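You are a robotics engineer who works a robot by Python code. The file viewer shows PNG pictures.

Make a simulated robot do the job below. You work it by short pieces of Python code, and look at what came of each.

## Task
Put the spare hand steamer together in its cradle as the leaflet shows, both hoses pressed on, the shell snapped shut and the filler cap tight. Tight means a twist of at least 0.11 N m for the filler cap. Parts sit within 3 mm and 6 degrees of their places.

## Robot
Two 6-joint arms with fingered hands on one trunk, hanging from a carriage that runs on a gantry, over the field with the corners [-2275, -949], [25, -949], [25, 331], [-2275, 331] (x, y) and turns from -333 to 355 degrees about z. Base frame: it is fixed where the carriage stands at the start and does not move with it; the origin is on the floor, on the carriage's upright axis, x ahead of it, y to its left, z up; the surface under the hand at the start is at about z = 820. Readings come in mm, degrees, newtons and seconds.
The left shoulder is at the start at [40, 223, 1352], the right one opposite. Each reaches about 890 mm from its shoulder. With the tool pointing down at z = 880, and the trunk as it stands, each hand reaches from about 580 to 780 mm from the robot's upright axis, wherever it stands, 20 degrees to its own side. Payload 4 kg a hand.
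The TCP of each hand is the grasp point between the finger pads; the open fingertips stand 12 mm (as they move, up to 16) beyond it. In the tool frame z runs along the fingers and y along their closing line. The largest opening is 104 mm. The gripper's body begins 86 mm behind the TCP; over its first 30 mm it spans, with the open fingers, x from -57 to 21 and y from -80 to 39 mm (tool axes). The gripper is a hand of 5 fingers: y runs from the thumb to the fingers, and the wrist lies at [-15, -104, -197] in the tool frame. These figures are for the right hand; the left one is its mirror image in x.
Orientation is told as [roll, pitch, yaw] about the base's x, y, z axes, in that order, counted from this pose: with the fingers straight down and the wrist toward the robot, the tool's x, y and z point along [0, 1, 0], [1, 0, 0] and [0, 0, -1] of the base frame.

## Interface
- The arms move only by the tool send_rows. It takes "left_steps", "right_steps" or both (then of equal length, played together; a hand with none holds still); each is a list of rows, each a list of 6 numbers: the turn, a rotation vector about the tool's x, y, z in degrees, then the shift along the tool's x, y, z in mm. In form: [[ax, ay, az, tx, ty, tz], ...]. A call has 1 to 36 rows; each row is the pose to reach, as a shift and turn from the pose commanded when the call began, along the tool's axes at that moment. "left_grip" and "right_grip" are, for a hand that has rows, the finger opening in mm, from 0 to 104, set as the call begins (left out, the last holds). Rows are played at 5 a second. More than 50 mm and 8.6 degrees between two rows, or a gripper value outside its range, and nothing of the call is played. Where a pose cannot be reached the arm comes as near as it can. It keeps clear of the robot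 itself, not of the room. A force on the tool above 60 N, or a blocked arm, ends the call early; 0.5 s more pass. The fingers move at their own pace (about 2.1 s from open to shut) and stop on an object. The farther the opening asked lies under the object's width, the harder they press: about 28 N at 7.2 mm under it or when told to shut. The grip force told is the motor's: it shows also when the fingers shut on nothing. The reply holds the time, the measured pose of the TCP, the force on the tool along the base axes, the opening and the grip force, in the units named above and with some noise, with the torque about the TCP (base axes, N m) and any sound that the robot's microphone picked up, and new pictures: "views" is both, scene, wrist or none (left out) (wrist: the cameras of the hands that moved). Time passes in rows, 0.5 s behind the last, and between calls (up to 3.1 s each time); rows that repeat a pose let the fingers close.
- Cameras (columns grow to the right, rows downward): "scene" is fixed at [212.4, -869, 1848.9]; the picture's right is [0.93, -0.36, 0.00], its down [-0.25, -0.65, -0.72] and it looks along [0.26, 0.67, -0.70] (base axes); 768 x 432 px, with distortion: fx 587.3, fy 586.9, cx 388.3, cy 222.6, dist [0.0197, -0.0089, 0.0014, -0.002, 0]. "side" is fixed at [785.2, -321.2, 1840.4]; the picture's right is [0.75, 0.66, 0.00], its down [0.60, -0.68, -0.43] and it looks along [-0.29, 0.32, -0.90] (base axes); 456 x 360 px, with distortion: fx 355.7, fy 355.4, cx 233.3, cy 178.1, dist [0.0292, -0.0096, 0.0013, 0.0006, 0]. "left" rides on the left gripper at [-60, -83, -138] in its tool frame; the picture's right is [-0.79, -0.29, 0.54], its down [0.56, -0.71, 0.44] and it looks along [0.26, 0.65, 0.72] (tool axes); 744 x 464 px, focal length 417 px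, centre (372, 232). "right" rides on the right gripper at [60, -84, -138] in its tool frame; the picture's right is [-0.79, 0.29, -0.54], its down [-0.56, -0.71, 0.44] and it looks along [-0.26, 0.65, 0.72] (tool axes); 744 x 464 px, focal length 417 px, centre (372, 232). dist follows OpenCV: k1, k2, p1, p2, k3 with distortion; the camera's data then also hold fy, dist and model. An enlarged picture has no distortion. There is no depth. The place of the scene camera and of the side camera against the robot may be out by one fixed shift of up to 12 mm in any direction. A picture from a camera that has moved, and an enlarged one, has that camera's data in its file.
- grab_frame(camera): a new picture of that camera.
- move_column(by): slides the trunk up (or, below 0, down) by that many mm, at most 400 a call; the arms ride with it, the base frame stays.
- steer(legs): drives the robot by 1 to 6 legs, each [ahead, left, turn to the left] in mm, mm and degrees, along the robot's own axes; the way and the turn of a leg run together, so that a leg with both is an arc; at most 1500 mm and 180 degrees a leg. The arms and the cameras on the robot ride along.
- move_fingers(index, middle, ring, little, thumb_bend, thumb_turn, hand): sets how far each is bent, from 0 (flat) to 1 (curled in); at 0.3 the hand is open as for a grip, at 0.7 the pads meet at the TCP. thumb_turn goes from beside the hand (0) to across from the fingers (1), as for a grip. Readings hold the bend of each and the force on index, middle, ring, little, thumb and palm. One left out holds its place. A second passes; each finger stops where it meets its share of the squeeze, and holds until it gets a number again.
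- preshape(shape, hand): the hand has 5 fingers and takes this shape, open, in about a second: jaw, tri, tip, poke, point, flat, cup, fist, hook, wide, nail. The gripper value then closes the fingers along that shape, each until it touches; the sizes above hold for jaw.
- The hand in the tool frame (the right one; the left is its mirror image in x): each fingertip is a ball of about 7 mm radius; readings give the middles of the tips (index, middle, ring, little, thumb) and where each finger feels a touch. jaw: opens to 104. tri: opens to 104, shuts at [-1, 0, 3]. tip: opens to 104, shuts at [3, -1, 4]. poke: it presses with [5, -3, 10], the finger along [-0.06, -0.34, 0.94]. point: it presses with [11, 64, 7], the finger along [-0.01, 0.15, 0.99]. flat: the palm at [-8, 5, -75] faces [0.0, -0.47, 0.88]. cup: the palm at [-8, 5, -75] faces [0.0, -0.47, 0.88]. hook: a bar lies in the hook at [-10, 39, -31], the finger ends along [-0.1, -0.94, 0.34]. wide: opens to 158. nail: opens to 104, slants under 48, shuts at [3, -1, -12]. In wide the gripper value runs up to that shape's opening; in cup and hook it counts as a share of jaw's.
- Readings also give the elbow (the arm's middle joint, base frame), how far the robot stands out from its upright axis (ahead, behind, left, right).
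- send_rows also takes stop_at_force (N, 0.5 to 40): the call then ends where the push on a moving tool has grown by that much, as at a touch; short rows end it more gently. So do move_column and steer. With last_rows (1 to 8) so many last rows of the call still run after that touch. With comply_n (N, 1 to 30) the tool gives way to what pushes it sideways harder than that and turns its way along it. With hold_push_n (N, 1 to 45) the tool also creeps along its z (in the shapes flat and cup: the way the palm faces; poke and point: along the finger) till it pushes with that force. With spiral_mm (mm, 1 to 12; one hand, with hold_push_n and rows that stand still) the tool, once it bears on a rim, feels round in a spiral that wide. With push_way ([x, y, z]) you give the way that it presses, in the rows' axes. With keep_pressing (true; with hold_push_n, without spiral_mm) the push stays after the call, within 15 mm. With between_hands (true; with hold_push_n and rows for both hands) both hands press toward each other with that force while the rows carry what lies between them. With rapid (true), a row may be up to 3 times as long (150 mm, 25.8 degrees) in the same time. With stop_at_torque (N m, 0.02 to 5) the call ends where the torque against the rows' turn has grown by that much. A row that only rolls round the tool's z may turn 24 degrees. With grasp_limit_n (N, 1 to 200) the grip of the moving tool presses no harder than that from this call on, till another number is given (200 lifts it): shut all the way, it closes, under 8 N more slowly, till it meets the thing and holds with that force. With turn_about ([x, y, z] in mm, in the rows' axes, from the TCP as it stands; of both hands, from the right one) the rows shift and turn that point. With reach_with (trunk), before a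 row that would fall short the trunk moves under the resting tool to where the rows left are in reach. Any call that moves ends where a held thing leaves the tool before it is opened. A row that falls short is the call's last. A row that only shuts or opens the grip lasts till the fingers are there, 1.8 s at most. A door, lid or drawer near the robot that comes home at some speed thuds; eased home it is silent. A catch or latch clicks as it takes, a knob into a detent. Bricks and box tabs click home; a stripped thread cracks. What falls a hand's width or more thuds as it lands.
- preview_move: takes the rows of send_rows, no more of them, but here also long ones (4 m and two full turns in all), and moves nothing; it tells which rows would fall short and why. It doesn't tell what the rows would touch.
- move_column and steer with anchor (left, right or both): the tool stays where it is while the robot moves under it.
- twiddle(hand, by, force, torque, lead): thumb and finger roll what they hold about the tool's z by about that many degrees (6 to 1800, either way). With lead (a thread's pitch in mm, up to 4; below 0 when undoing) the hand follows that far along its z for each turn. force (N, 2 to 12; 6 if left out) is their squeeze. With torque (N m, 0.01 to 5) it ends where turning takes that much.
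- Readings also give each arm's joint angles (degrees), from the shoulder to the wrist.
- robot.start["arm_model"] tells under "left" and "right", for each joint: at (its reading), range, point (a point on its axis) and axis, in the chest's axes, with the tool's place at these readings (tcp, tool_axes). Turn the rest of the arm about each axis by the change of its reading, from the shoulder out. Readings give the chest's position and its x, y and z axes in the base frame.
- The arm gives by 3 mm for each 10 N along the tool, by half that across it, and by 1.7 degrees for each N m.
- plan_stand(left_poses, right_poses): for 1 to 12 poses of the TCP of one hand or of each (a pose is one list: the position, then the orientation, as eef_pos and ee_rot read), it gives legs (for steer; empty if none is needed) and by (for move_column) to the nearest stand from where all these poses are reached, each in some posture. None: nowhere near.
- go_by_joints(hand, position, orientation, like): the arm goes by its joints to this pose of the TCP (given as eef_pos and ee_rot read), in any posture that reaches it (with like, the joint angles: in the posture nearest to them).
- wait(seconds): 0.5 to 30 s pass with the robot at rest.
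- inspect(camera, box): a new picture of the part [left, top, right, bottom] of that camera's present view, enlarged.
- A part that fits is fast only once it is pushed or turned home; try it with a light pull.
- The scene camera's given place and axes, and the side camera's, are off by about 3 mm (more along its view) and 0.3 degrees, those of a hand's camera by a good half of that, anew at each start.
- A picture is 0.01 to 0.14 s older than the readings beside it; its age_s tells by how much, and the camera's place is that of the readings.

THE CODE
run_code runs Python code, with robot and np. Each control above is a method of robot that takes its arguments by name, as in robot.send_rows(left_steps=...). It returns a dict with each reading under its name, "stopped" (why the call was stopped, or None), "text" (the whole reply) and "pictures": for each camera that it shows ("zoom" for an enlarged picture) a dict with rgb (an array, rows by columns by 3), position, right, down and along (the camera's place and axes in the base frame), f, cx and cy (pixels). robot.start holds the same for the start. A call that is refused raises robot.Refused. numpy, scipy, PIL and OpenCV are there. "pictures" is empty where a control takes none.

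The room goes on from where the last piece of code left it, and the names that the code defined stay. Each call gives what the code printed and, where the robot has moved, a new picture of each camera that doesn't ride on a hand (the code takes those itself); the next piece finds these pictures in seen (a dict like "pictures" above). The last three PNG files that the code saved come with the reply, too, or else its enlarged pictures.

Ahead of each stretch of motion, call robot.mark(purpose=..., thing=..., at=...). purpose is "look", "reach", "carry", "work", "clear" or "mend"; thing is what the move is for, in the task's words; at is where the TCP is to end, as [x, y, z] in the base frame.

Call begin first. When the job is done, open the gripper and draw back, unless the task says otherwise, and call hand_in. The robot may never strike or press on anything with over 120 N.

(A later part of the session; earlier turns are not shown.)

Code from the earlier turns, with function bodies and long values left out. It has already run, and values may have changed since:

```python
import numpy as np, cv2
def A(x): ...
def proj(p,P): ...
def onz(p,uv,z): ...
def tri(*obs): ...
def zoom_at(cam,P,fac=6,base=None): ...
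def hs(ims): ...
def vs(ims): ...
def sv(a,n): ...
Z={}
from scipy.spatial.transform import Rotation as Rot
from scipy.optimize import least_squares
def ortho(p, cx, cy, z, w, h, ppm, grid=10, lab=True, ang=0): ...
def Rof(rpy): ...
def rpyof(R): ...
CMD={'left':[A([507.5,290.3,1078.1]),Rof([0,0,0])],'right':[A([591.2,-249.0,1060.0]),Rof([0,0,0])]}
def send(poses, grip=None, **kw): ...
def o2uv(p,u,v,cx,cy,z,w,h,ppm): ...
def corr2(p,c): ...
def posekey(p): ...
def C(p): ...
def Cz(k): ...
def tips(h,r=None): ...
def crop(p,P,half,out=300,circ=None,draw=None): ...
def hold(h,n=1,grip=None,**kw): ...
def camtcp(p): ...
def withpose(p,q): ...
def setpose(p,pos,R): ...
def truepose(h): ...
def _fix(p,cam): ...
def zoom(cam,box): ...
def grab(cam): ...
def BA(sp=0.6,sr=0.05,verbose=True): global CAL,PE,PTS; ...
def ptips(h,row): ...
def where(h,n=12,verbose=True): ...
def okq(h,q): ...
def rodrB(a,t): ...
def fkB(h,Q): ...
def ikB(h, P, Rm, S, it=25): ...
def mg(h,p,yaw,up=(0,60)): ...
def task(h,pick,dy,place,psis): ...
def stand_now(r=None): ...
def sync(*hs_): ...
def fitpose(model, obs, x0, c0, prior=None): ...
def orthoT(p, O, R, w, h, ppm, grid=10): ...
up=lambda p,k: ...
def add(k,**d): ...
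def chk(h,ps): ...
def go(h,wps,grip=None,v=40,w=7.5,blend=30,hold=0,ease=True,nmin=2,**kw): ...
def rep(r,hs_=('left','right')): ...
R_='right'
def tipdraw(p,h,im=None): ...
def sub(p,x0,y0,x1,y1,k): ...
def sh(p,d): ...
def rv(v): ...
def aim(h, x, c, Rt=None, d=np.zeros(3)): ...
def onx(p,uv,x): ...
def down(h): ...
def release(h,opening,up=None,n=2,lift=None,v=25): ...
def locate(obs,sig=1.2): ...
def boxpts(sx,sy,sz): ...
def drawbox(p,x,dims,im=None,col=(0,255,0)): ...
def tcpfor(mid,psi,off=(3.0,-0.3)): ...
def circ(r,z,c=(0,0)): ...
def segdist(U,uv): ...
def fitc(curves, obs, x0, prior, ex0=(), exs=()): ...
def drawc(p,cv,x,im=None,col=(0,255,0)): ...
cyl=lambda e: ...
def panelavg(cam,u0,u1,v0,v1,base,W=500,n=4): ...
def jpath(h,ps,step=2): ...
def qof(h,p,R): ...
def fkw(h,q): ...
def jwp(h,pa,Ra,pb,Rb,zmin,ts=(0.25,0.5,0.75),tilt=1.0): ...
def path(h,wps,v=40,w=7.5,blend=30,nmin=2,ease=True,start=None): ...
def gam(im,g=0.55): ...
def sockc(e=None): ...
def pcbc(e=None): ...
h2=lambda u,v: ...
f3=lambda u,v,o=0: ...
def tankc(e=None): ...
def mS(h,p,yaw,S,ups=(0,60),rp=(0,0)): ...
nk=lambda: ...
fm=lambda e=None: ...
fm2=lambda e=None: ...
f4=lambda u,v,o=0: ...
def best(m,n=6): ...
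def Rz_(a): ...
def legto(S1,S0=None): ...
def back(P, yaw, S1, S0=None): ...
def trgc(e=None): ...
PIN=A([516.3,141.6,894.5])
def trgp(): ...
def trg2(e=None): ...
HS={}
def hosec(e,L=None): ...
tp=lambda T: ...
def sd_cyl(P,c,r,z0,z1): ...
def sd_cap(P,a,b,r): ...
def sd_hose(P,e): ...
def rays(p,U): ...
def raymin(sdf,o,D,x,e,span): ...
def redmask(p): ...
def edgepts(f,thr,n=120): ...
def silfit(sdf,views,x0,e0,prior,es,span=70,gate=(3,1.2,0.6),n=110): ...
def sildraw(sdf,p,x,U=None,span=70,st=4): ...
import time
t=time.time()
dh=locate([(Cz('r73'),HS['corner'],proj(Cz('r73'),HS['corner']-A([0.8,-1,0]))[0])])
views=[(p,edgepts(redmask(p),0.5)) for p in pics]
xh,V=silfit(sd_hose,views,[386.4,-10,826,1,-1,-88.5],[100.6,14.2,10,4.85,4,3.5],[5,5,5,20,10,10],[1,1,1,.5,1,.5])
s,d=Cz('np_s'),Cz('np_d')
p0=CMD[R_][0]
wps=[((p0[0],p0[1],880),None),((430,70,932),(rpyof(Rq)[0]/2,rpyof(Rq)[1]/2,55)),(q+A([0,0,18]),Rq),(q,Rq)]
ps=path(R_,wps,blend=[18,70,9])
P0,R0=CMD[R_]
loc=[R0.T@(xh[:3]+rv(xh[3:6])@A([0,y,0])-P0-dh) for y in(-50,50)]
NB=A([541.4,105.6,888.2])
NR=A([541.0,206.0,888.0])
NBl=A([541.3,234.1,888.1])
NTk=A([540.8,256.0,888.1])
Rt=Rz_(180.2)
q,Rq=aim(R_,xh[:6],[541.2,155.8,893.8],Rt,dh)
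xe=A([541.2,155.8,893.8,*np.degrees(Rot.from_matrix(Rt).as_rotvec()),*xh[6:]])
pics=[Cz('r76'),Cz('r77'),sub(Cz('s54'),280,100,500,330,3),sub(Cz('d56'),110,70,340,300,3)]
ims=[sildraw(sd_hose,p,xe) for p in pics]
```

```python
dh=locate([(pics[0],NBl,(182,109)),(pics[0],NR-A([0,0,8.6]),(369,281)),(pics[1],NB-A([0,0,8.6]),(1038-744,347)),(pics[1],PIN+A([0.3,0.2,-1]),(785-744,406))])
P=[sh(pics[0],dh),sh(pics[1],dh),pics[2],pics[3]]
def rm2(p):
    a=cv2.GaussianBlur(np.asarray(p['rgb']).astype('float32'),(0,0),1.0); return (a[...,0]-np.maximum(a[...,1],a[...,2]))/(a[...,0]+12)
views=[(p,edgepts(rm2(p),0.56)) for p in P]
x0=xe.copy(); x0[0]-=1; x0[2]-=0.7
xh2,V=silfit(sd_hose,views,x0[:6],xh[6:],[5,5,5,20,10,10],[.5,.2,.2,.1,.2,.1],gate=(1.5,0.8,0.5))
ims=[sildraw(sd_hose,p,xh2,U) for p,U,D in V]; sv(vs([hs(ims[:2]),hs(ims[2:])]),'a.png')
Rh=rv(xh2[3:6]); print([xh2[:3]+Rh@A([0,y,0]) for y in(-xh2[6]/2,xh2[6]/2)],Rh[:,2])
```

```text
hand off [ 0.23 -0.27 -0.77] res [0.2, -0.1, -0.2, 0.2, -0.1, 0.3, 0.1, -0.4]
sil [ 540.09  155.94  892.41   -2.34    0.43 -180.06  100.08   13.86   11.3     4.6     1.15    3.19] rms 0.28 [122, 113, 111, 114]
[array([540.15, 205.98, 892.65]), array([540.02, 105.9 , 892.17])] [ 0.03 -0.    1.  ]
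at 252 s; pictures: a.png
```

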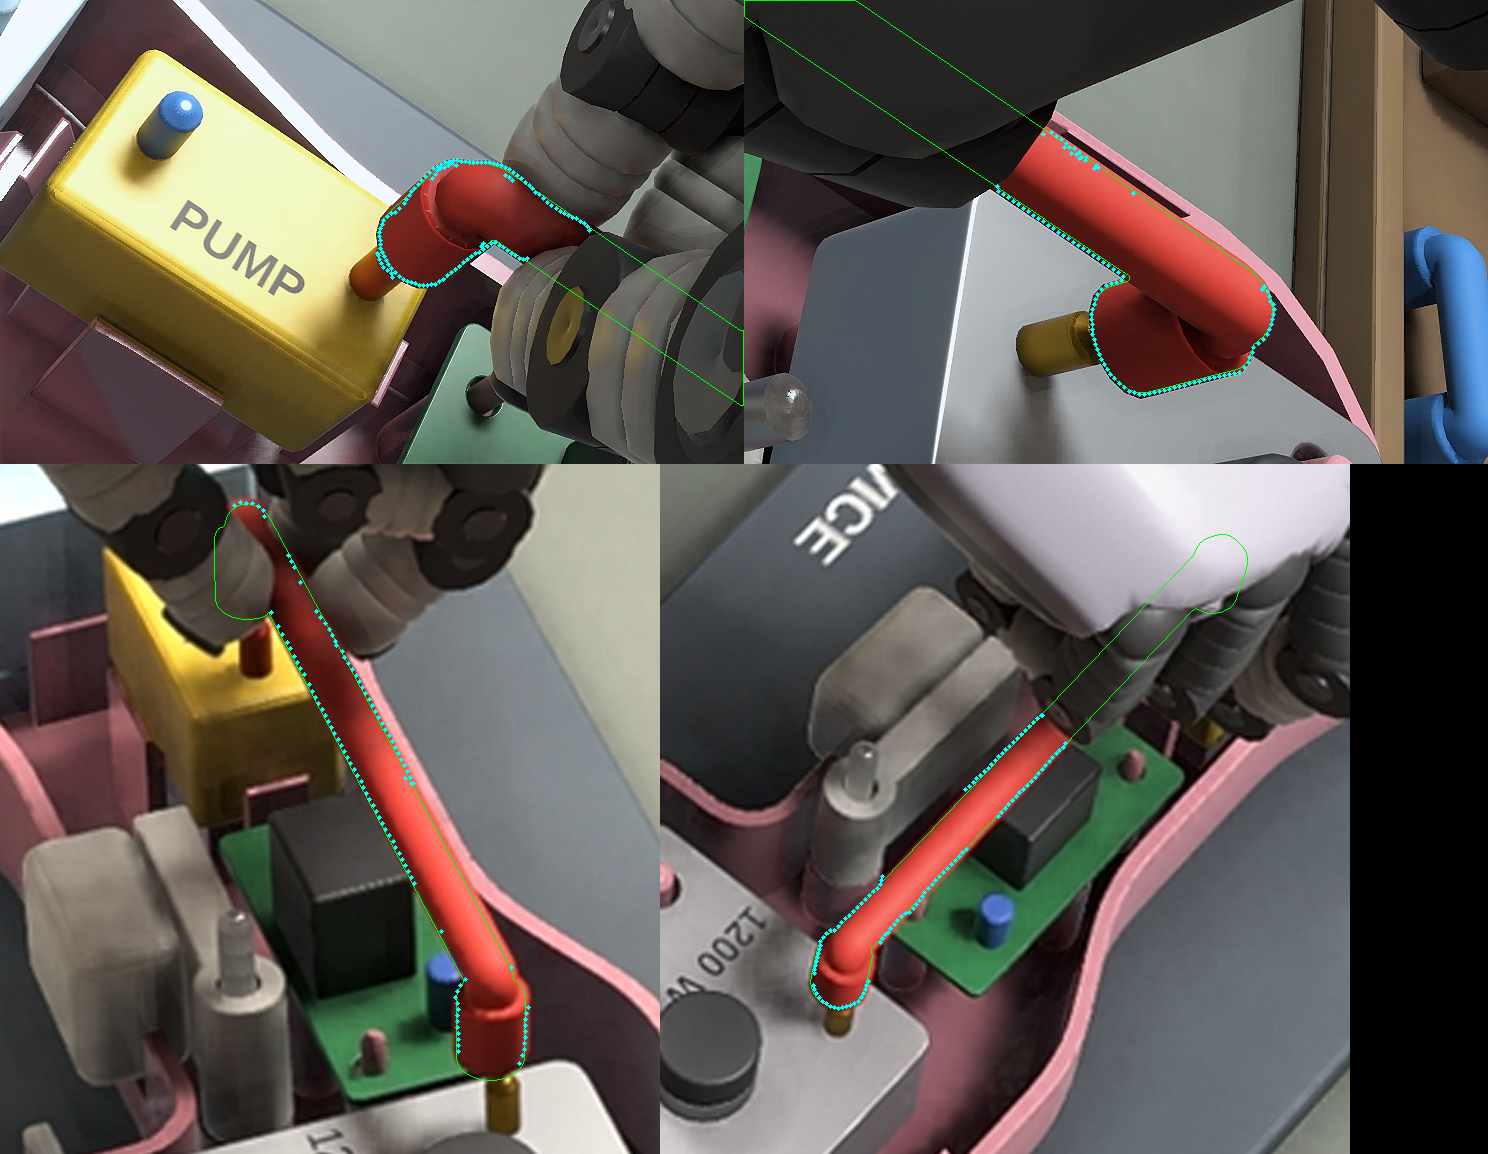

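```python
q,Rq=aim(R_,xh2[:6],[541.15,155.85,891.6],Rz_(180.25),dh); print(q-CMD[R_][0],rpyof(Rq))
ps=[(q,Rq),(q-A([0,0,0.7]),Rq)]+[(q-A([0,0,z]),Rq) for z in[2,3.5,5,6.5,8,9.5,11,12.5,14]]
chk(R_,ps); r=send({R_:ps},stop_at_force=4)
print(CMD[R_][0])
def hosepics(xe,ca,cb,sdf=sd_hose):
    Z['ha']=zoom_at('right',ca,4); Z['hb']=zoom_at('right',cb,5); Z['hs']=zoom_at('scene',xe[:3]+A([0,0,5])); Z['hd']=zoom_at('side',xe[:3]+A([0,0,5]))
    pics=[Cz('ha'),Cz('hb'),sub(Cz('hs'),280,100,500,330,3),sub(Cz('hd'),110,70,340,300,3)]
    ims=[sildraw(sdf,p,xe) for p in pics]; sv(vs([hs(ims[:2]),hs(ims[2:])]),'a.png'); return pics
xe=A([541.15,155.85,879.6,0,0,180.25,*xh[6:]]); xe[6]=100
pics=hosepics(xe,[541,208,886],[541,105,886])
```

```text
[ 0.35  0.02 -0.91] [ 2.52 -6.13  4.09]
right t 254.5 pos [543.  192.2 898.5] rot [ 2.4 -6.1  3.9] d [-0.23 -0.56  0.85] F [-1.2 -0.2  0.1] T [-0.02  0.    0.03] open 0.1 ff [9.1, 6.6, 0.0, 0.0, 15.7, 0.1]
   >  {'right_touch': [[6.2, 1.2, 3.7], [-10.2, 1.6, 4.3], None, None, [-0.3, -7.3, 2.9]]}
[543.23 192.76 897.65]
at 255 s; pictures: scene, side, a.png
```

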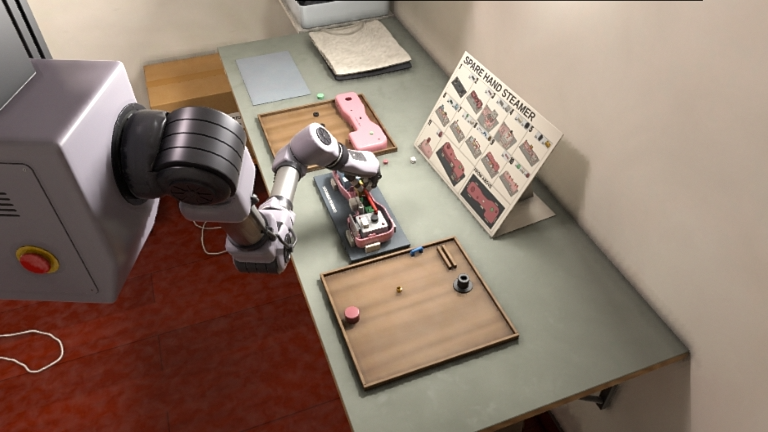

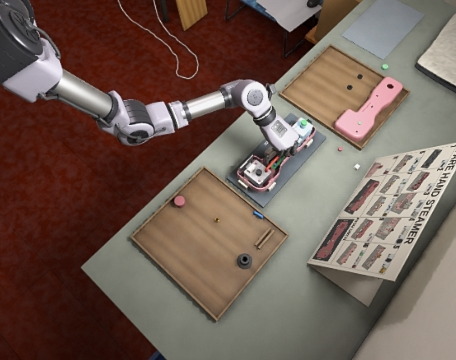

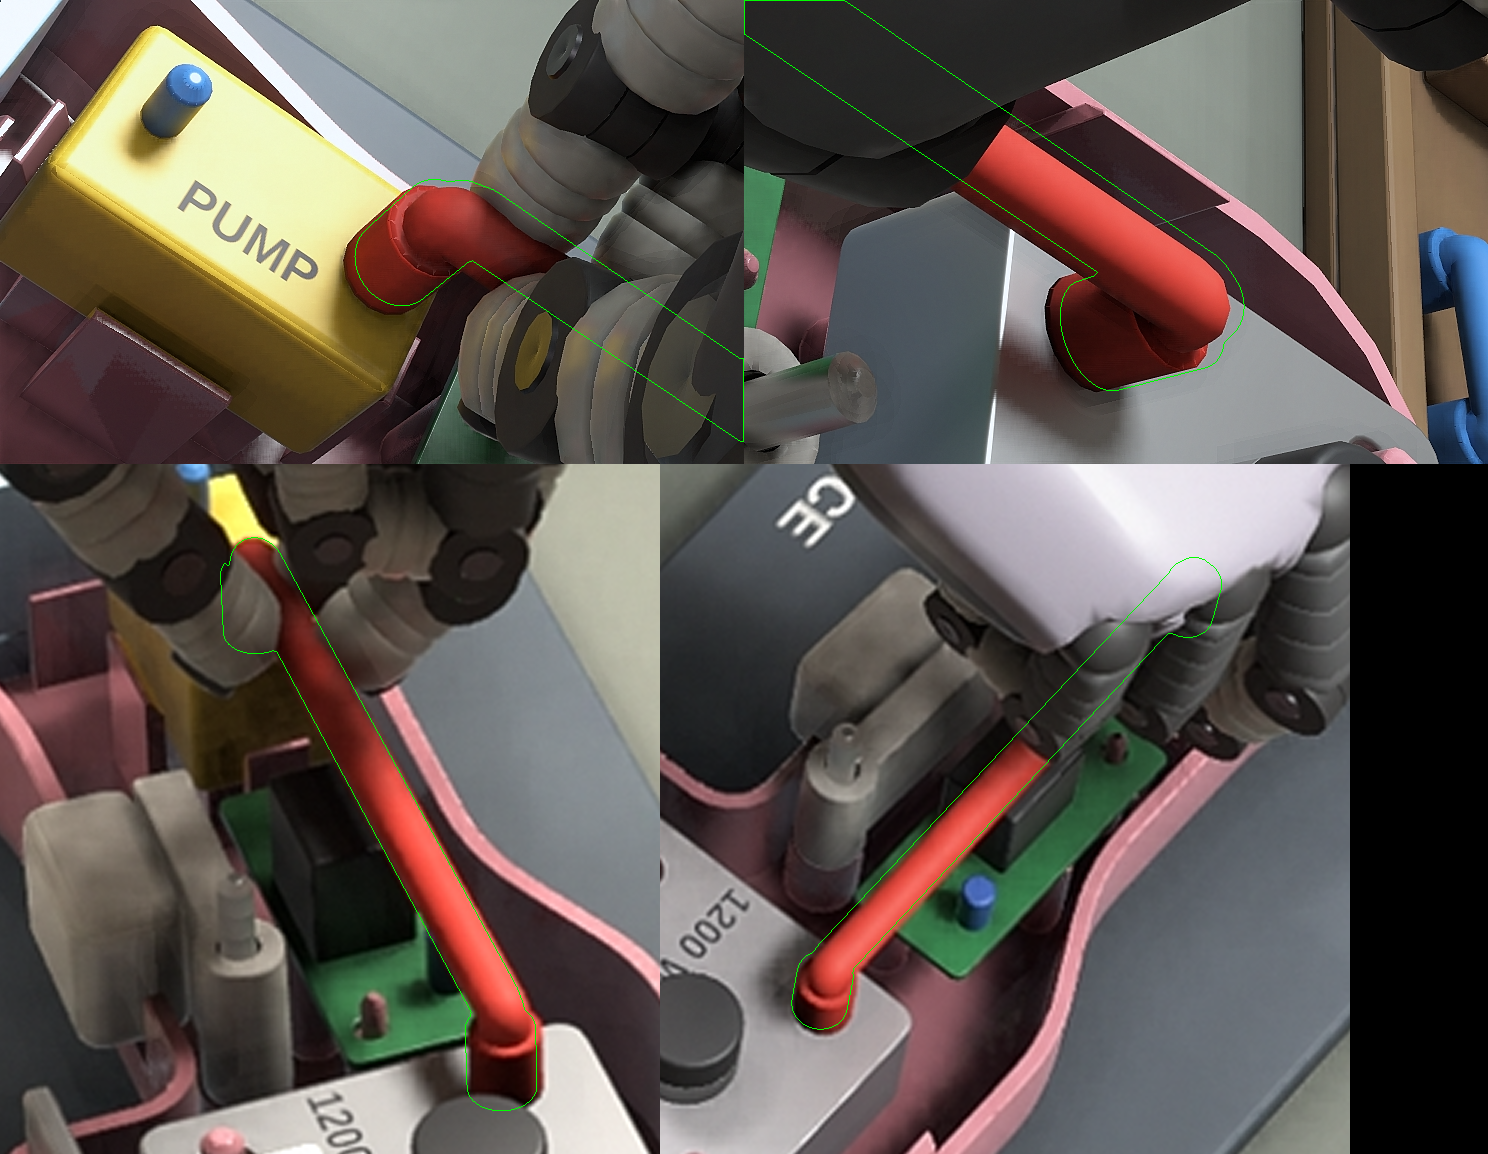

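```python
robot.mark(purpose='work',thing='red hose',at=[543,192.5,897])
r=hold(R_,7,grip=0,grasp_limit_n=24,hold_push_n=16,push_way=down(R_))
print(r['text'][-400:]); print(CMD[R_][0])
pics=hosepics(xe,[541,208,886],[541,105,886])
```

```text
right t 256.1 pos [543.9 193.8 896. ] rot [ 2.5 -6.5  3.9] d [-0.94 -0.62  4.71] F [-4.5 -3.3 15.5] T [-0.04  0.07 -0.04] open 0.1 ff [13.0, 10.1, 0.1, 0.0, 28.0, 0.0]
   >  {'right_mean force': [-4.18, -3.15, 13.65], 'right_touch': [[6.1, 0.0, 4.4], [-10.3, -1.2, 3.8], None, None, [-1.5, -7.4, 3.9]], 'heard': 'snap'}
0, 69.1, -39.8, -68.1, 71.4]
right_elbow: [249.7, -101.2, 1080.0]
right joints allow a turn about the tool's z of: [70.0, -160.0]
trunk travel left (down, up): [-567.0, 233.0]
robot x, y, heading: [-24.4, -178.0, 66.2]
stands out: [601.0, 94.0, 504.0, 415.0]
chest position: [-24.5, -177.9, 1394.9]
chest axes: [[0.4058, 0.914, 0.0002], [-0.914, 0.4058, -0.0002], [-0.0003, -0.0001, 1.0]]
heard: snap
[544.84 194.42 891.29]
at 256 s; pictures: scene, side, a.png
```

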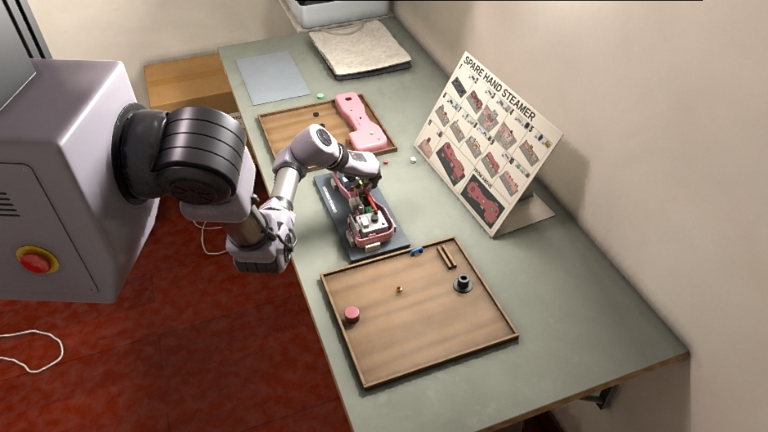

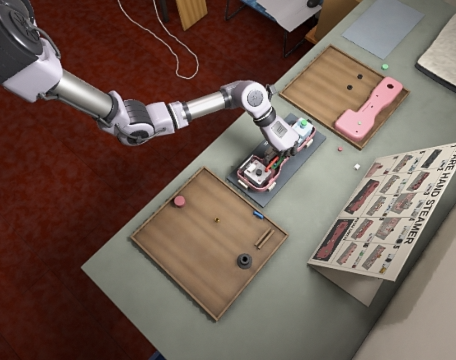

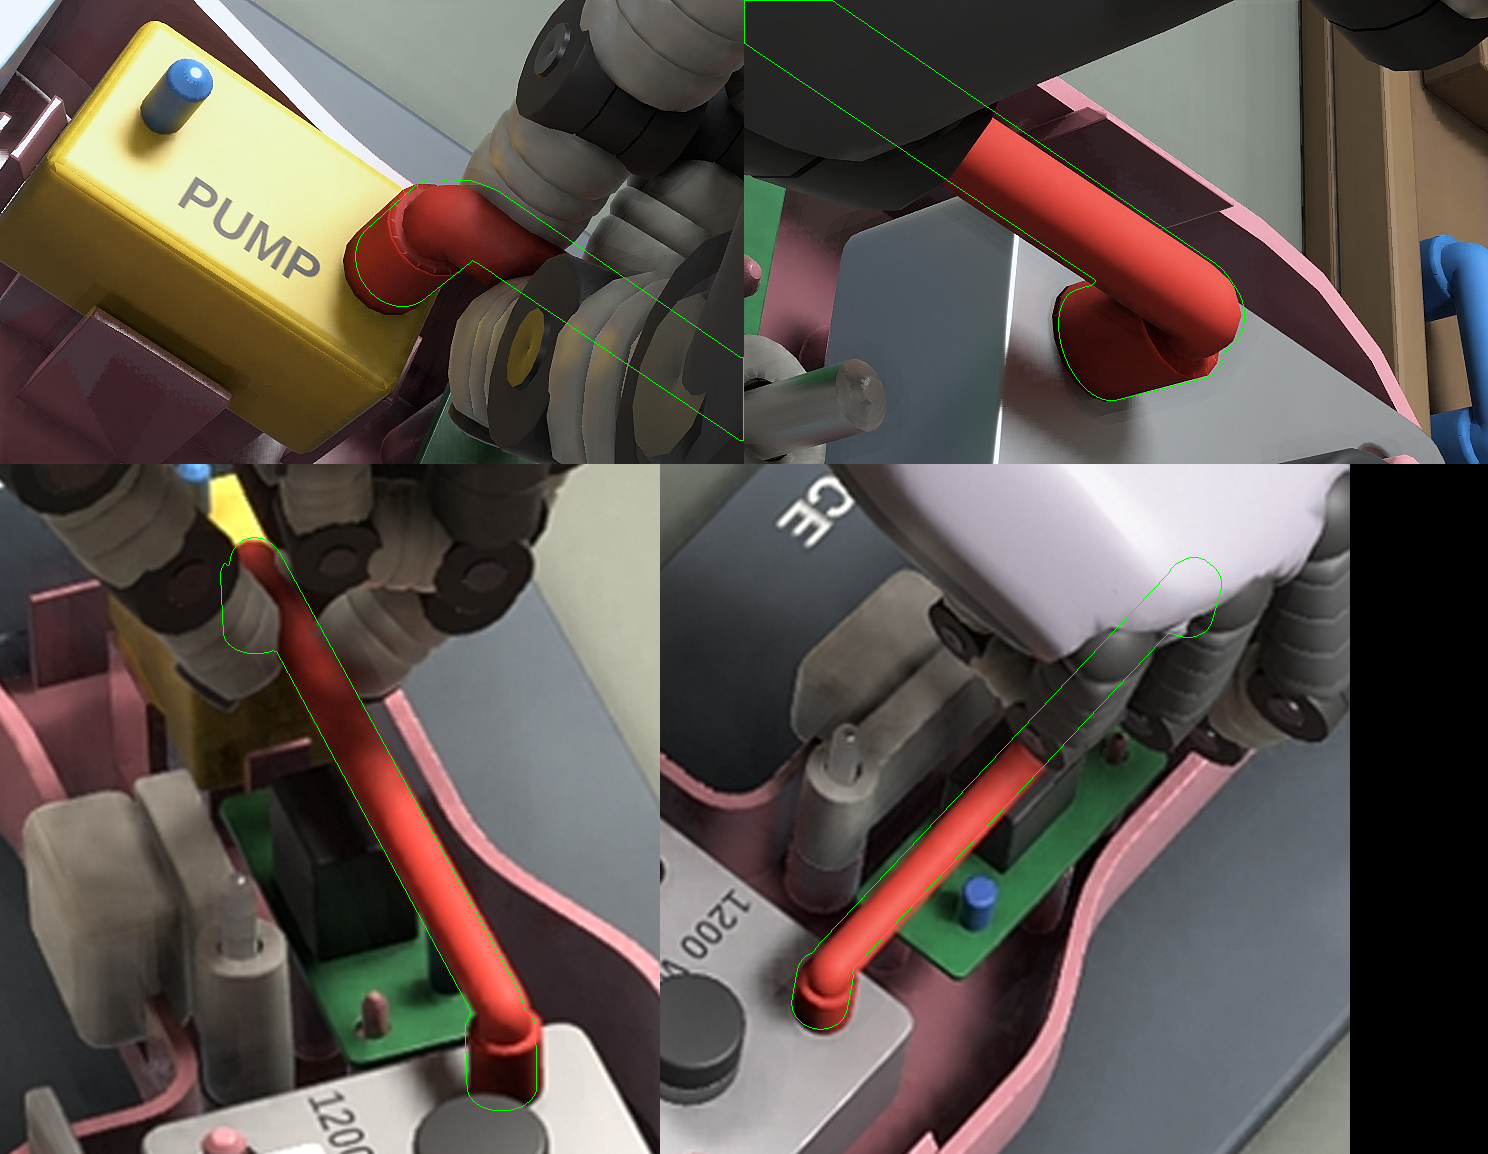

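```python
Z['b_s']=zoom_at('scene',[606,-6,835]); Z['b_d']=zoom_at('side',[606,-6,835]); Z['b_r']=zoom_at('right',[606,-6,835],6)
bs=sub(Cz('b_s'),310,160,460,280,5); bd=sub(Cz('b_d'),160,120,300,240,5)
sv(vs([hs([bs['rgb'],bd['rgb']]),Z['b_r']['rgb']]),'a.png')
Z['sp_s']=zoom_at('scene',[524,-95,830]); Z['sp_d']=zoom_at('side',[524,-95,830])
sv(hs([sub(Cz('sp_s'),344,177,424,257,8)['rgb'],sub(Cz('sp_d'),188,140,268,220,8)['rgb']]),'b.png')
```

```text
at 256 s; pictures: a.png, b.png
```

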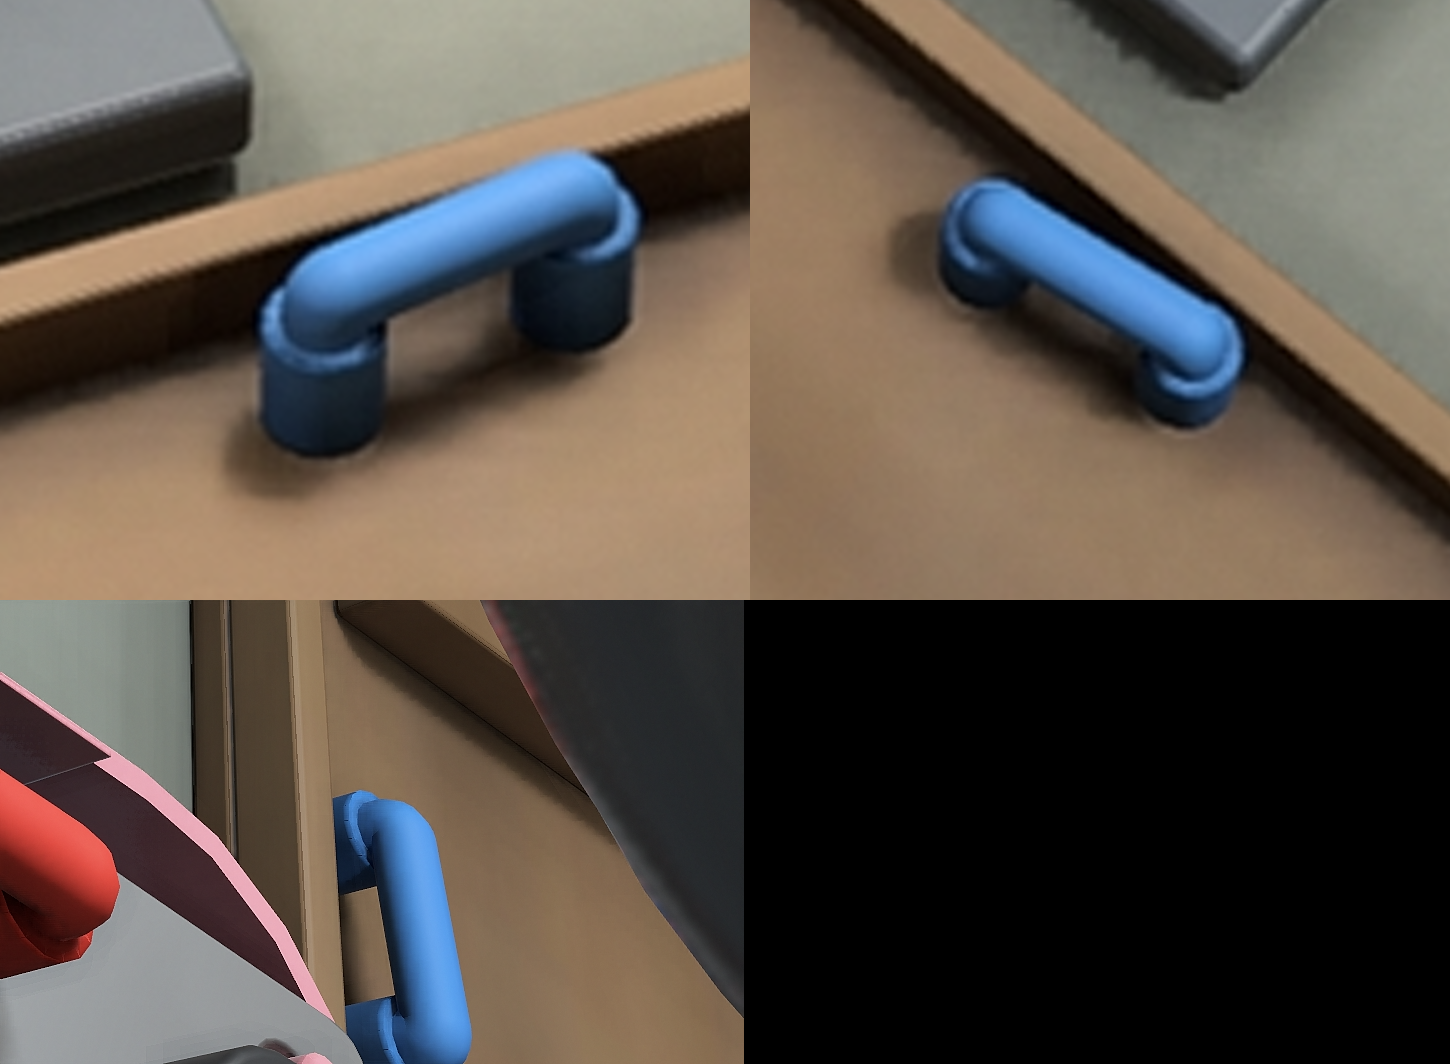

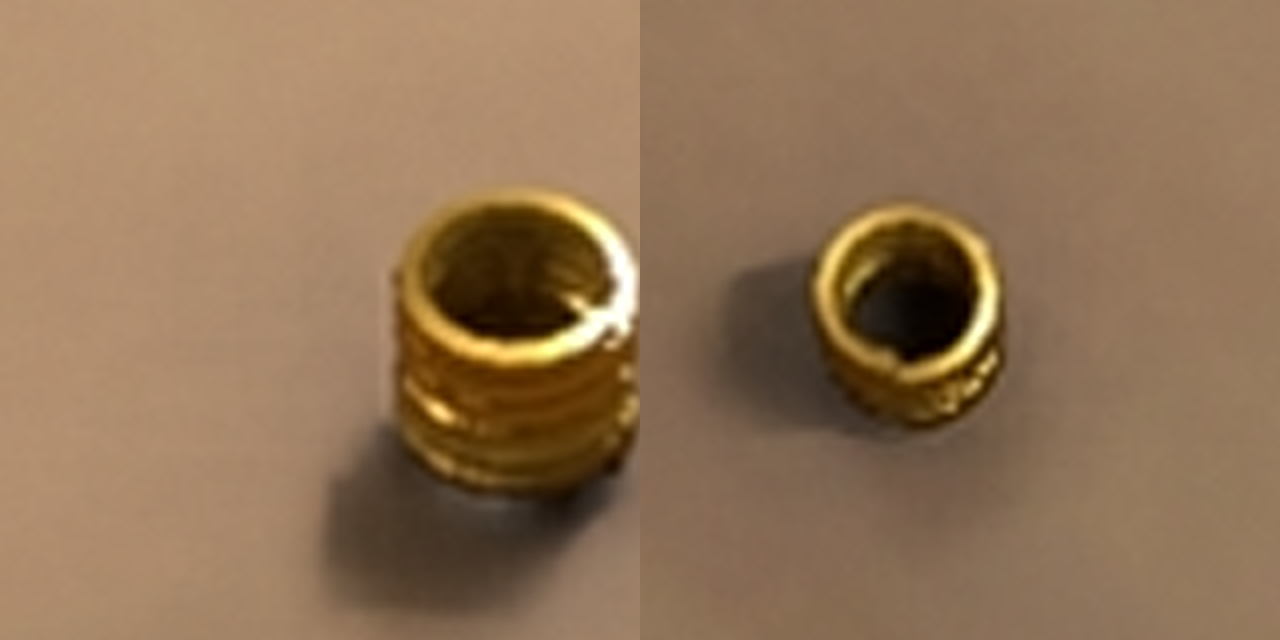

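```python
def bluemask(p):
    a=cv2.GaussianBlur(np.asarray(p['rgb']).astype('float32'),(0,0),1.0); return (a[...,2]-a[...,0])/(a[...,2]+a[...,0]+15)
a_=tri((bs,(325,290)),(bd,(997-750,212)))[0]; b_=tri((bs,(577,188)),(bd,(1195-750,340)))[0]; print(a_,b_)
x0=[*((a_+b_)/2-A([0,0,14])),0,0,np.degrees(np.arctan2(*(b_-a_)[[1,0]]))-90]
views=[(p,edgepts(bluemask(p),0.1)) for p in(bs,bd)]
xb,V=silfit(sd_hose,views,x0,[22,14.2,11.2,4.75,2.5,3.5],[5,5,5,2,2,10],[2,.5,.5,.3,1,.3],span=25)
sv(hs([sildraw(sd_hose,p,xb,U,span=25) for p,U,D in V]),'a.png')
print('wall',[onz(bs,uv,835) for uv in[(0,268),(0,327),(750,52),(750,105)]],[onz(bd,uv,835) for uv in[(135,0),(60,0),(700,395),(700,480)]])
ss=sub(Cz('sp_s'),344,177,424,257,8); sd_=sub(Cz('sp_d'),188,140,268,220,8)
SP=tri((ss,(522,275)),(sd_,(908-640,292))); print(SP, [onz(sd_,uv,SP[0][2]) for uv in[(812-640,292),(1003-640,292),(836-640,292),(980-640,292)]], onz(ss,(520,410),824.6))
sv(ortho(Cz('b_d'),610,0,836,70,90,8),'b.png')
```

```text
[593.23  -4.28 839.08] [616.18  -1.33 838.94]
sil [604.55  -2.6  825.13  -1.89  -0.12 -81.08  23.23  13.2   11.94   4.78   2.36   3.86] rms 0.25 [113, 113]
wall [array([571.79,  10.54, 835.  ]), array([569.44,   4.63, 835.  ]), array([636.44,  11.04, 835.  ]), array([634.11,   5.66, 835.  ])] [array([569.53,   6.83, 835.  ]), array([563.91,   1.84, 835.  ]), array([638.06,  12.09, 835.  ]), array([643.58,   5.27, 835.  ])]
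(array([523.78, -95.22, 836.38]), [0.0, 0.0]) [array([519.36, -99.12, 836.38]), array([528.13, -91.34, 836.38]), array([520.46, -98.14, 836.38]), array([527.07, -92.27, 836.38])] [524.39 -93.74 824.6 ]
at 256 s; pictures: a.png, b.png
```

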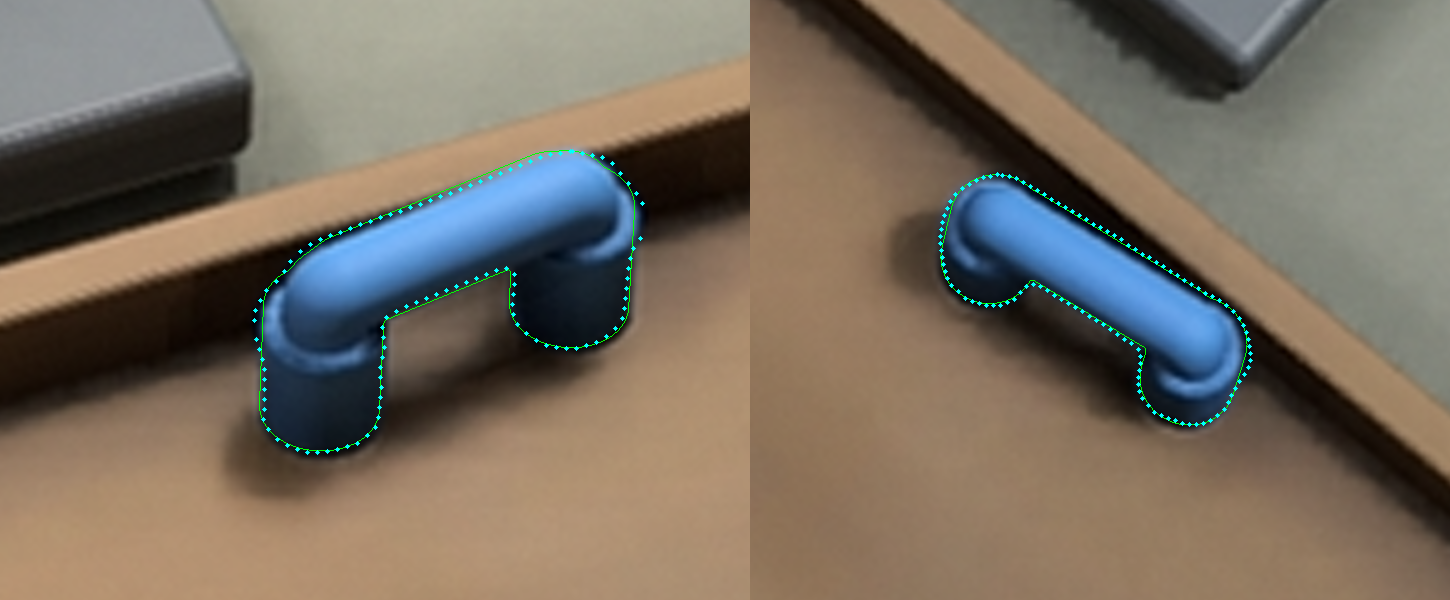

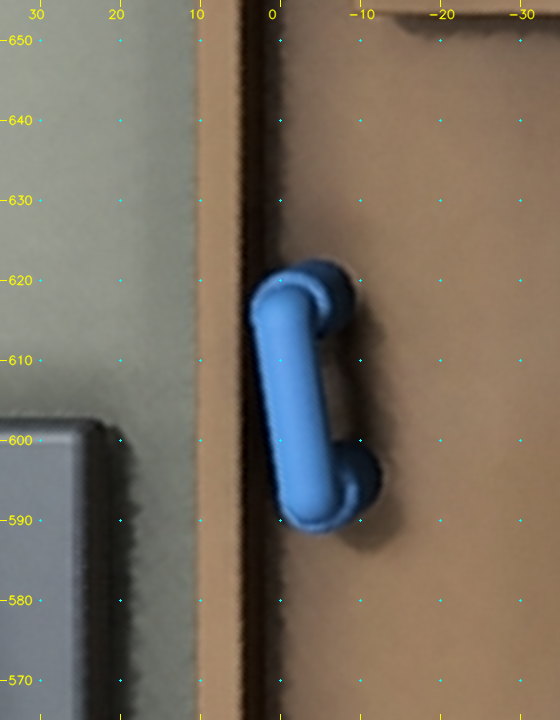

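```python
sync(R_)
r=release(R_,15,lift=[-1,-1,15],v=10); sync(R_)
robot.mark(purpose='work',thing='red hose',at=[542.7,117,906])
r=go(R_,[((542.7,170,919),(0,-2,1)),((542.7,117,917),(0,0,0)),((542.7,117,910),None)],grip=0,v=22,blend=[20,5])
Z['r78']=zoom_at('right',[541,117,897],3); Z['s55']=zoom_at('scene',[541,117,897])
sv(Z['r78']['rgb'],'a.png'); sv(sub(Z['s55'],300,120,500,320,3)['rgb'],'b.png')
```

```text
where right [543.43 192.66 888.76] [ 2.58 -6.13  4.08] was [544.84 194.42 891.29] read [543.9 193.8 896. ] rms 0.28 tips [[6.0, 4.0, 4.5], [-10.2, 4.1, 3.2], [-0.1, -11.9, 3.2]]
right t 257.8 pos [542.4 191.6 909.5] rot [ 2.4 -6.1  3.8] d [-0.03 -0.06 -0.77] F [ 0.1  0.1 -0.5] T [ 0.01  0.03 -0.01] open 15.1 ff [0.1, 0.0, 0.0, 0.0, 0.0, 0.0]
where right [542.35 191.55 910.19] [ 2.54 -6.09  4.07] was [542.43 191.66 910.27] read [542.4 191.6 909.5] rms 0.27 tips [[6.9, 15.2, 4.3], [-10.1, 15.0, 4.2], [-0.1, -15.9, 3.0]]
right t 259.5 pos [543.2 116.2 910.6] rot [0.  0.2 0.3] d [ 0.5 -0.8  0.6] F [ 0.3 -0.1  0.5] T [-0.02 -0.01 -0.03] open 0.0 ff [0.0, 0.0, 0.0, 0.0, 0.1, 0.0]
at 260 s; pictures: scene, side, a.png, b.png
```

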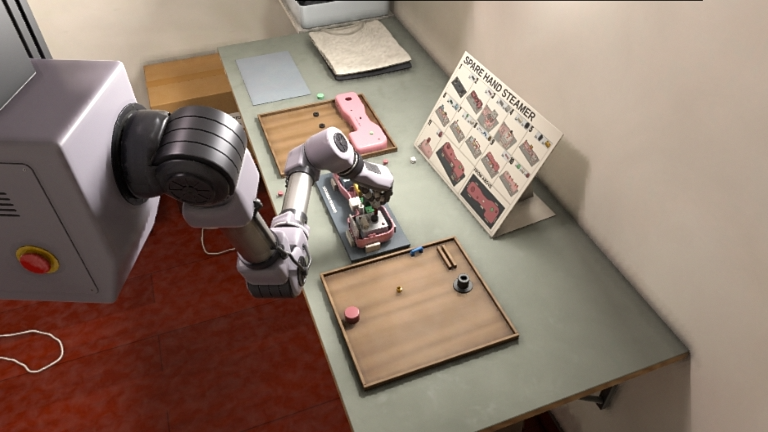

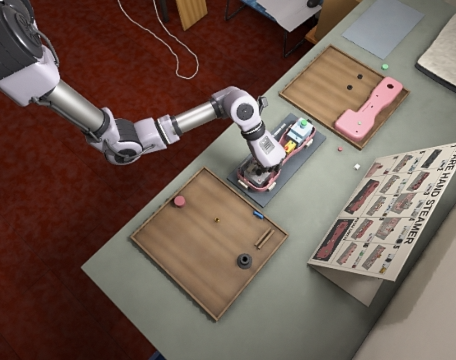

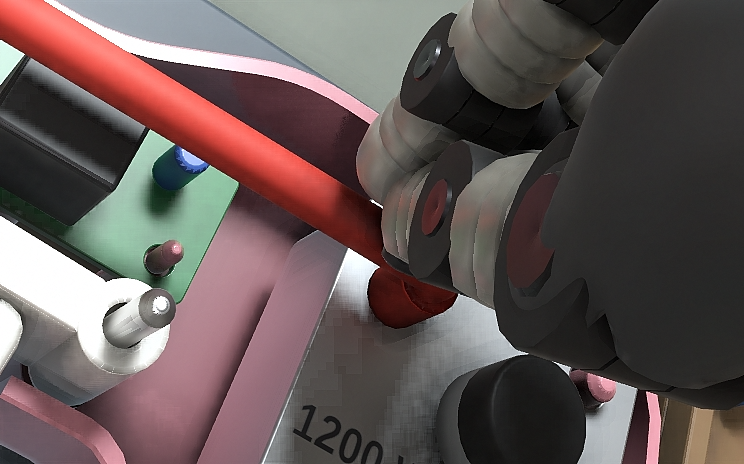

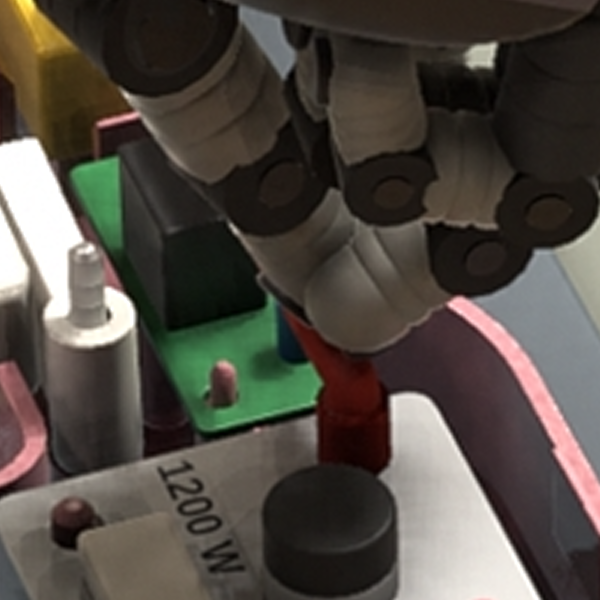

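```python
r=hold(R_,9,hold_push_n=15,push_way=down(R_))
Z['r79']=zoom_at('right',[541,117,897],3); sv(Z['r79']['rgb'],'a.png')
sync(R_)
Rb=Rof([0,-20,98]); BG=A([604.6,-2.7,841.2])-Rb@A([-1.5,-1.5,3.6]); print(BG)
ps=path(R_,[((543,117,925),None),((585,50,925),(0,-10,50)),(BG+A([0,0,45]),Rb),(BG+A([0,0,20]),Rb)],blend=[10,50,12]); jpath(R_,ps); chk(R_,ps)
```

```text
right t 261.9 pos [545.  118.1 906.6] rot [ 0.2 -0.1  0.3] d [-0.23 -0.34  4.02] F [-1.5 -2.2 13.4] T [-0.06  0.06 -0.02] open 0.0 ff [0.0, 0.1, 0.0, 0.0, 0.0, 0.0]
   >  {'right_mean force': [-1.72, -2.28, 12.97]}
where right [542.45 116.86 899.18] [ 0.04  0.02 -0.  ] was [545.23 118.44 902.58] read [545.  118.1 906.6] rms 0.25 tips [[6.2, 2.0, 4.1], [-9.8, -2.0, 2.0], [-1.0, -5.0, 3.1]]
[603.09  -2.73 845.1 ]
1 [543. 117. 914.] 0 [ 12.   5.  86. -29. -82.  66.] 0.1 28
3 [553. 101. 925.] 12 [  6.   9.  94. -23. -77.  56.] 0.0 32
5 [564.  83. 925.] 25 [ -0.  16. 100. -14. -69.  47.] 0.0 39
7 [575.  65. 924.] 39 [ -7.  24. 103.  -2. -58.  39.] 0.0 41
9 [584.  48. 919.] 53 [-14.  34. 104.  11. -44.  31.] 0.0 40
11 [591.  32. 912.] 67 [-20.  43. 102.  29. -30.  16.] 0.1 42
13 [596.  17. 903.] 80 [-22.  52.  99.  66. -21. -19.] 0.0 44
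15 [602.   2. 892.] 94 [-17.  57.  86. 114. -31. -70.] 0.0 49
17 [603.  -3. 865.] 98 [-11.  53.  77. 117. -41. -81.] 0.0 47
at 262 s; pictures: scene, side, a.png
```

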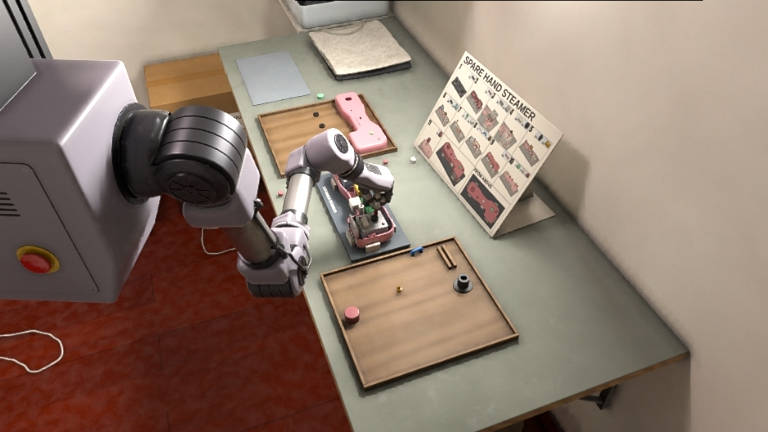

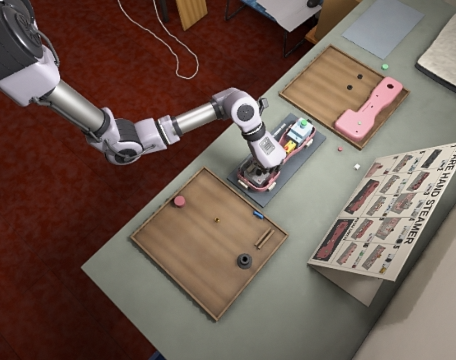

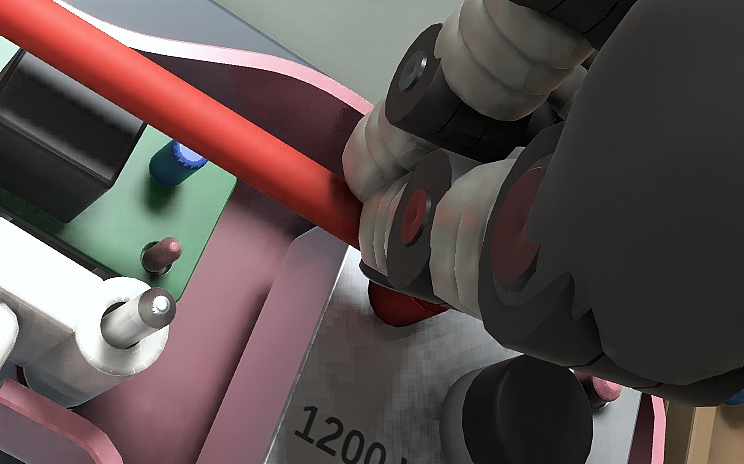

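```python
wps=[((543,117,926),None),((575,70,928),(0,0,45)),((596,20,905),(0,-3,82)),(BG+A([0,-2,42]),(0,-14,96)),(BG+A([0,0,18]),Rb)]
ps=path(R_,wps,blend=[10,40,30,12]); jpath(R_,ps,1); chk(R_,ps)
robot.mark(purpose='reach',thing='blue hose',at=list(BG))
r=send({R_:ps},22)
Z['r80']=zoom_at('right',[605,-3,845],3); Z['d57']=zoom_at('side',[605,-3,845]); Z['s56']=zoom_at('scene',[605,-3,845])
sv(sildraw(sd_hose,Cz('r80'),xb,span=25),'a.png'); sv(hs([Z['s56']['rgb'],Z['d57']['rgb']]),'b.png'); sync(R_)
```

```text
1 [543. 117. 914.] 0 [ 12.   5.  86. -29. -82.  66.] 0.2 28
2 [547. 112. 926.] 5 [ 10.   7.  91. -25. -82.  60.] 0.0 30
3 [552. 104. 927.] 12 [  8.  10.  94. -20. -79.  54.] 0.0 33
4 [557.  97. 927.] 19 [  5.  13.  97. -14. -77.  49.] 0.0 36
5 [562.  89. 927.] 27 [  3.  17.  99.  -8. -74.  43.] 0.0 40
6 [567.  81. 927.] 34 [  0.  21. 101.  -1. -71.  38.] 0.0 43
7 [572.  73. 926.] 41 [ -2.  25. 102.   6. -67.  33.] 0.0 42
8 [576.  65. 924.] 48 [ -5.  29. 103.  13. -63.  28.] 0.0 41
9 [581.  56. 921.] 55 [ -7.  34. 103.  21. -58.  22.] 0.0 41
10 [585.  47. 917.] 62 [ -9.  38. 103.  29. -53.  15.] 0.0 41
11 [589.  37. 913.] 69 [-12.  43. 102.  38. -48.   6.] 0.0 42
12 [593.  27. 908.] 76 [-14.  47. 100.  48. -43.  -4.] 0.1 44
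13 [597.  17. 902.] 83 [-15.  51.  98.  61. -39. -17.] 0.2 46
14 [600.   7. 895.] 90 [-17.  54.  95.  78. -35. -35.] 0.0 49
15 [602.  -2. 886.] 95 [-16.  56.  88. 100. -35. -58.] 0.0 50
16 [603.  -3. 872.] 97 [-13.  54.  81. 112. -38. -74.] 0.1 52
17 [603.  -3. 863.] 98 [-11.  52.  76. 117. -41. -81.] 0.0 47
right t 265.8 pos [603.2  -3.6 864. ] rot [ -0.1 -19.9  97.9] d [ 0.11 -0.87  0.9 ] F [-0.8  0.5  0.3] T [-0.04 -0.02  0.04] open 22.1 ff [0.0, 0.1, 0.1, 0.0, 0.1, 0.0]
where right [603.4   -2.7  863.36] [ -0.05 -19.94  98.02] was [603.09  -2.73 863.1 ] read [603.2  -3.6 864. ] rms 0.28 tips [[7.1, 19.0, 4.4], [-10.0, 18.0, 4.3], [-0.1, -19.1, 3.2]]
at 266 s; pictures: scene, side, a.png, b.png
```

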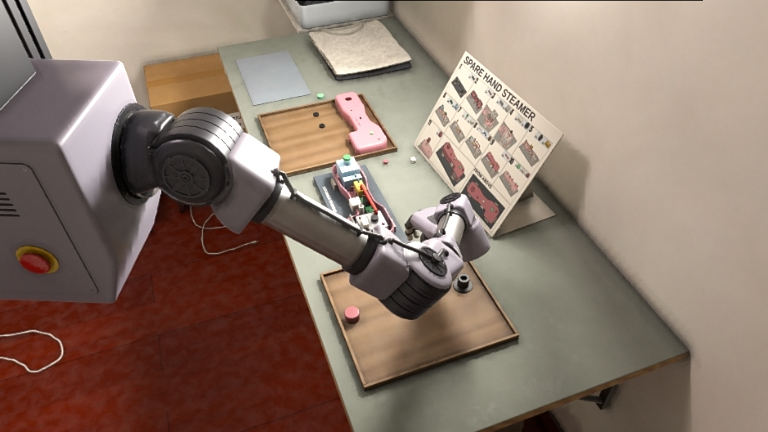

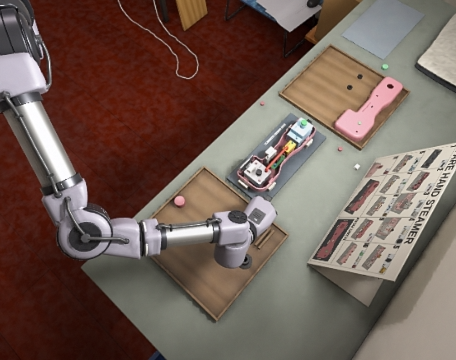

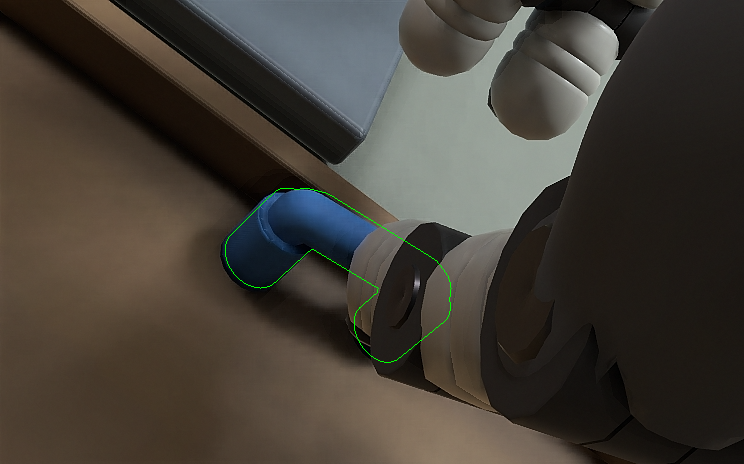

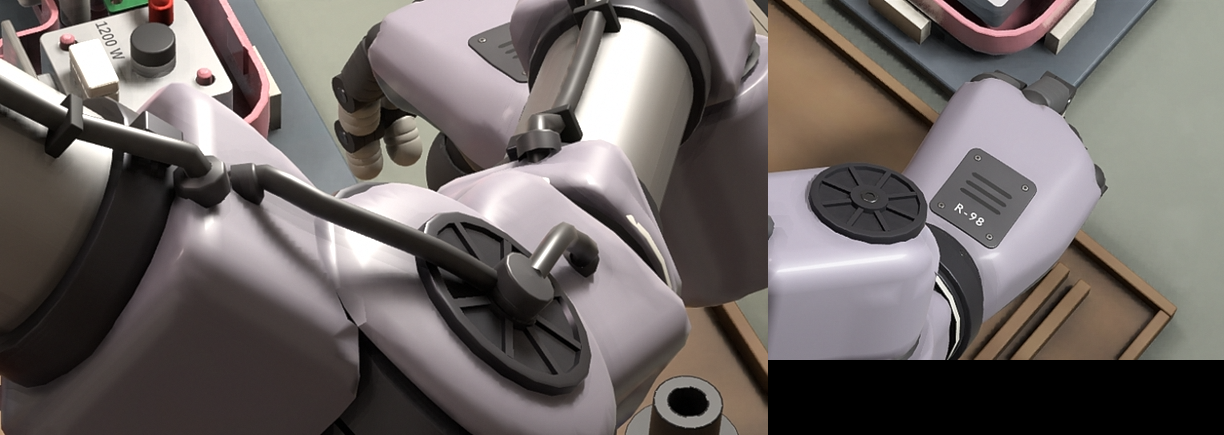

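```python
q=BG+A([-0.3,-0.5,0])
r=go(R_,[(q,None)],v=6,stop_at_force=3)
r=hold(R_,1,grip=0,grasp_limit_n=12)
Z['r81']=zoom_at('right',[605,-3,840],3)
sv(sildraw(sd_hose,Cz('r81'),xb,span=25),'a.png')
```

```text
right t 267.3 pos [601.6  -2.9 844.9] rot [  0.  -19.8  97.9] d [-1.19  0.33 -0.2 ] F [0.5 0.3 0.1] T [-0.01  0.01 -0.03] open 22.1 ff [0.1, 0.0, 0.1, 0.1, 0.0, 0.0]
right t 268.6 pos [603.   -3.8 844.7] rot [ -0.1 -19.8  97.9] d [ 0.21 -0.57 -0.4 ] F [-0.3 -0.9  1.3] T [ 0.01  0.02 -0.03] open 4.6 ff [2.9, 2.8, 0.0, 0.0, 5.5, 0.0]
   >  {'right_mean force': [-0.33, 0.07, 0.53], 'right_touch': [[5.5, 3.1, 3.1], [-10.3, -0.1, 4.8], None, None, [-0.3, -6.1, 3.9]]}
at 269 s; pictures: scene, side, a.png
```

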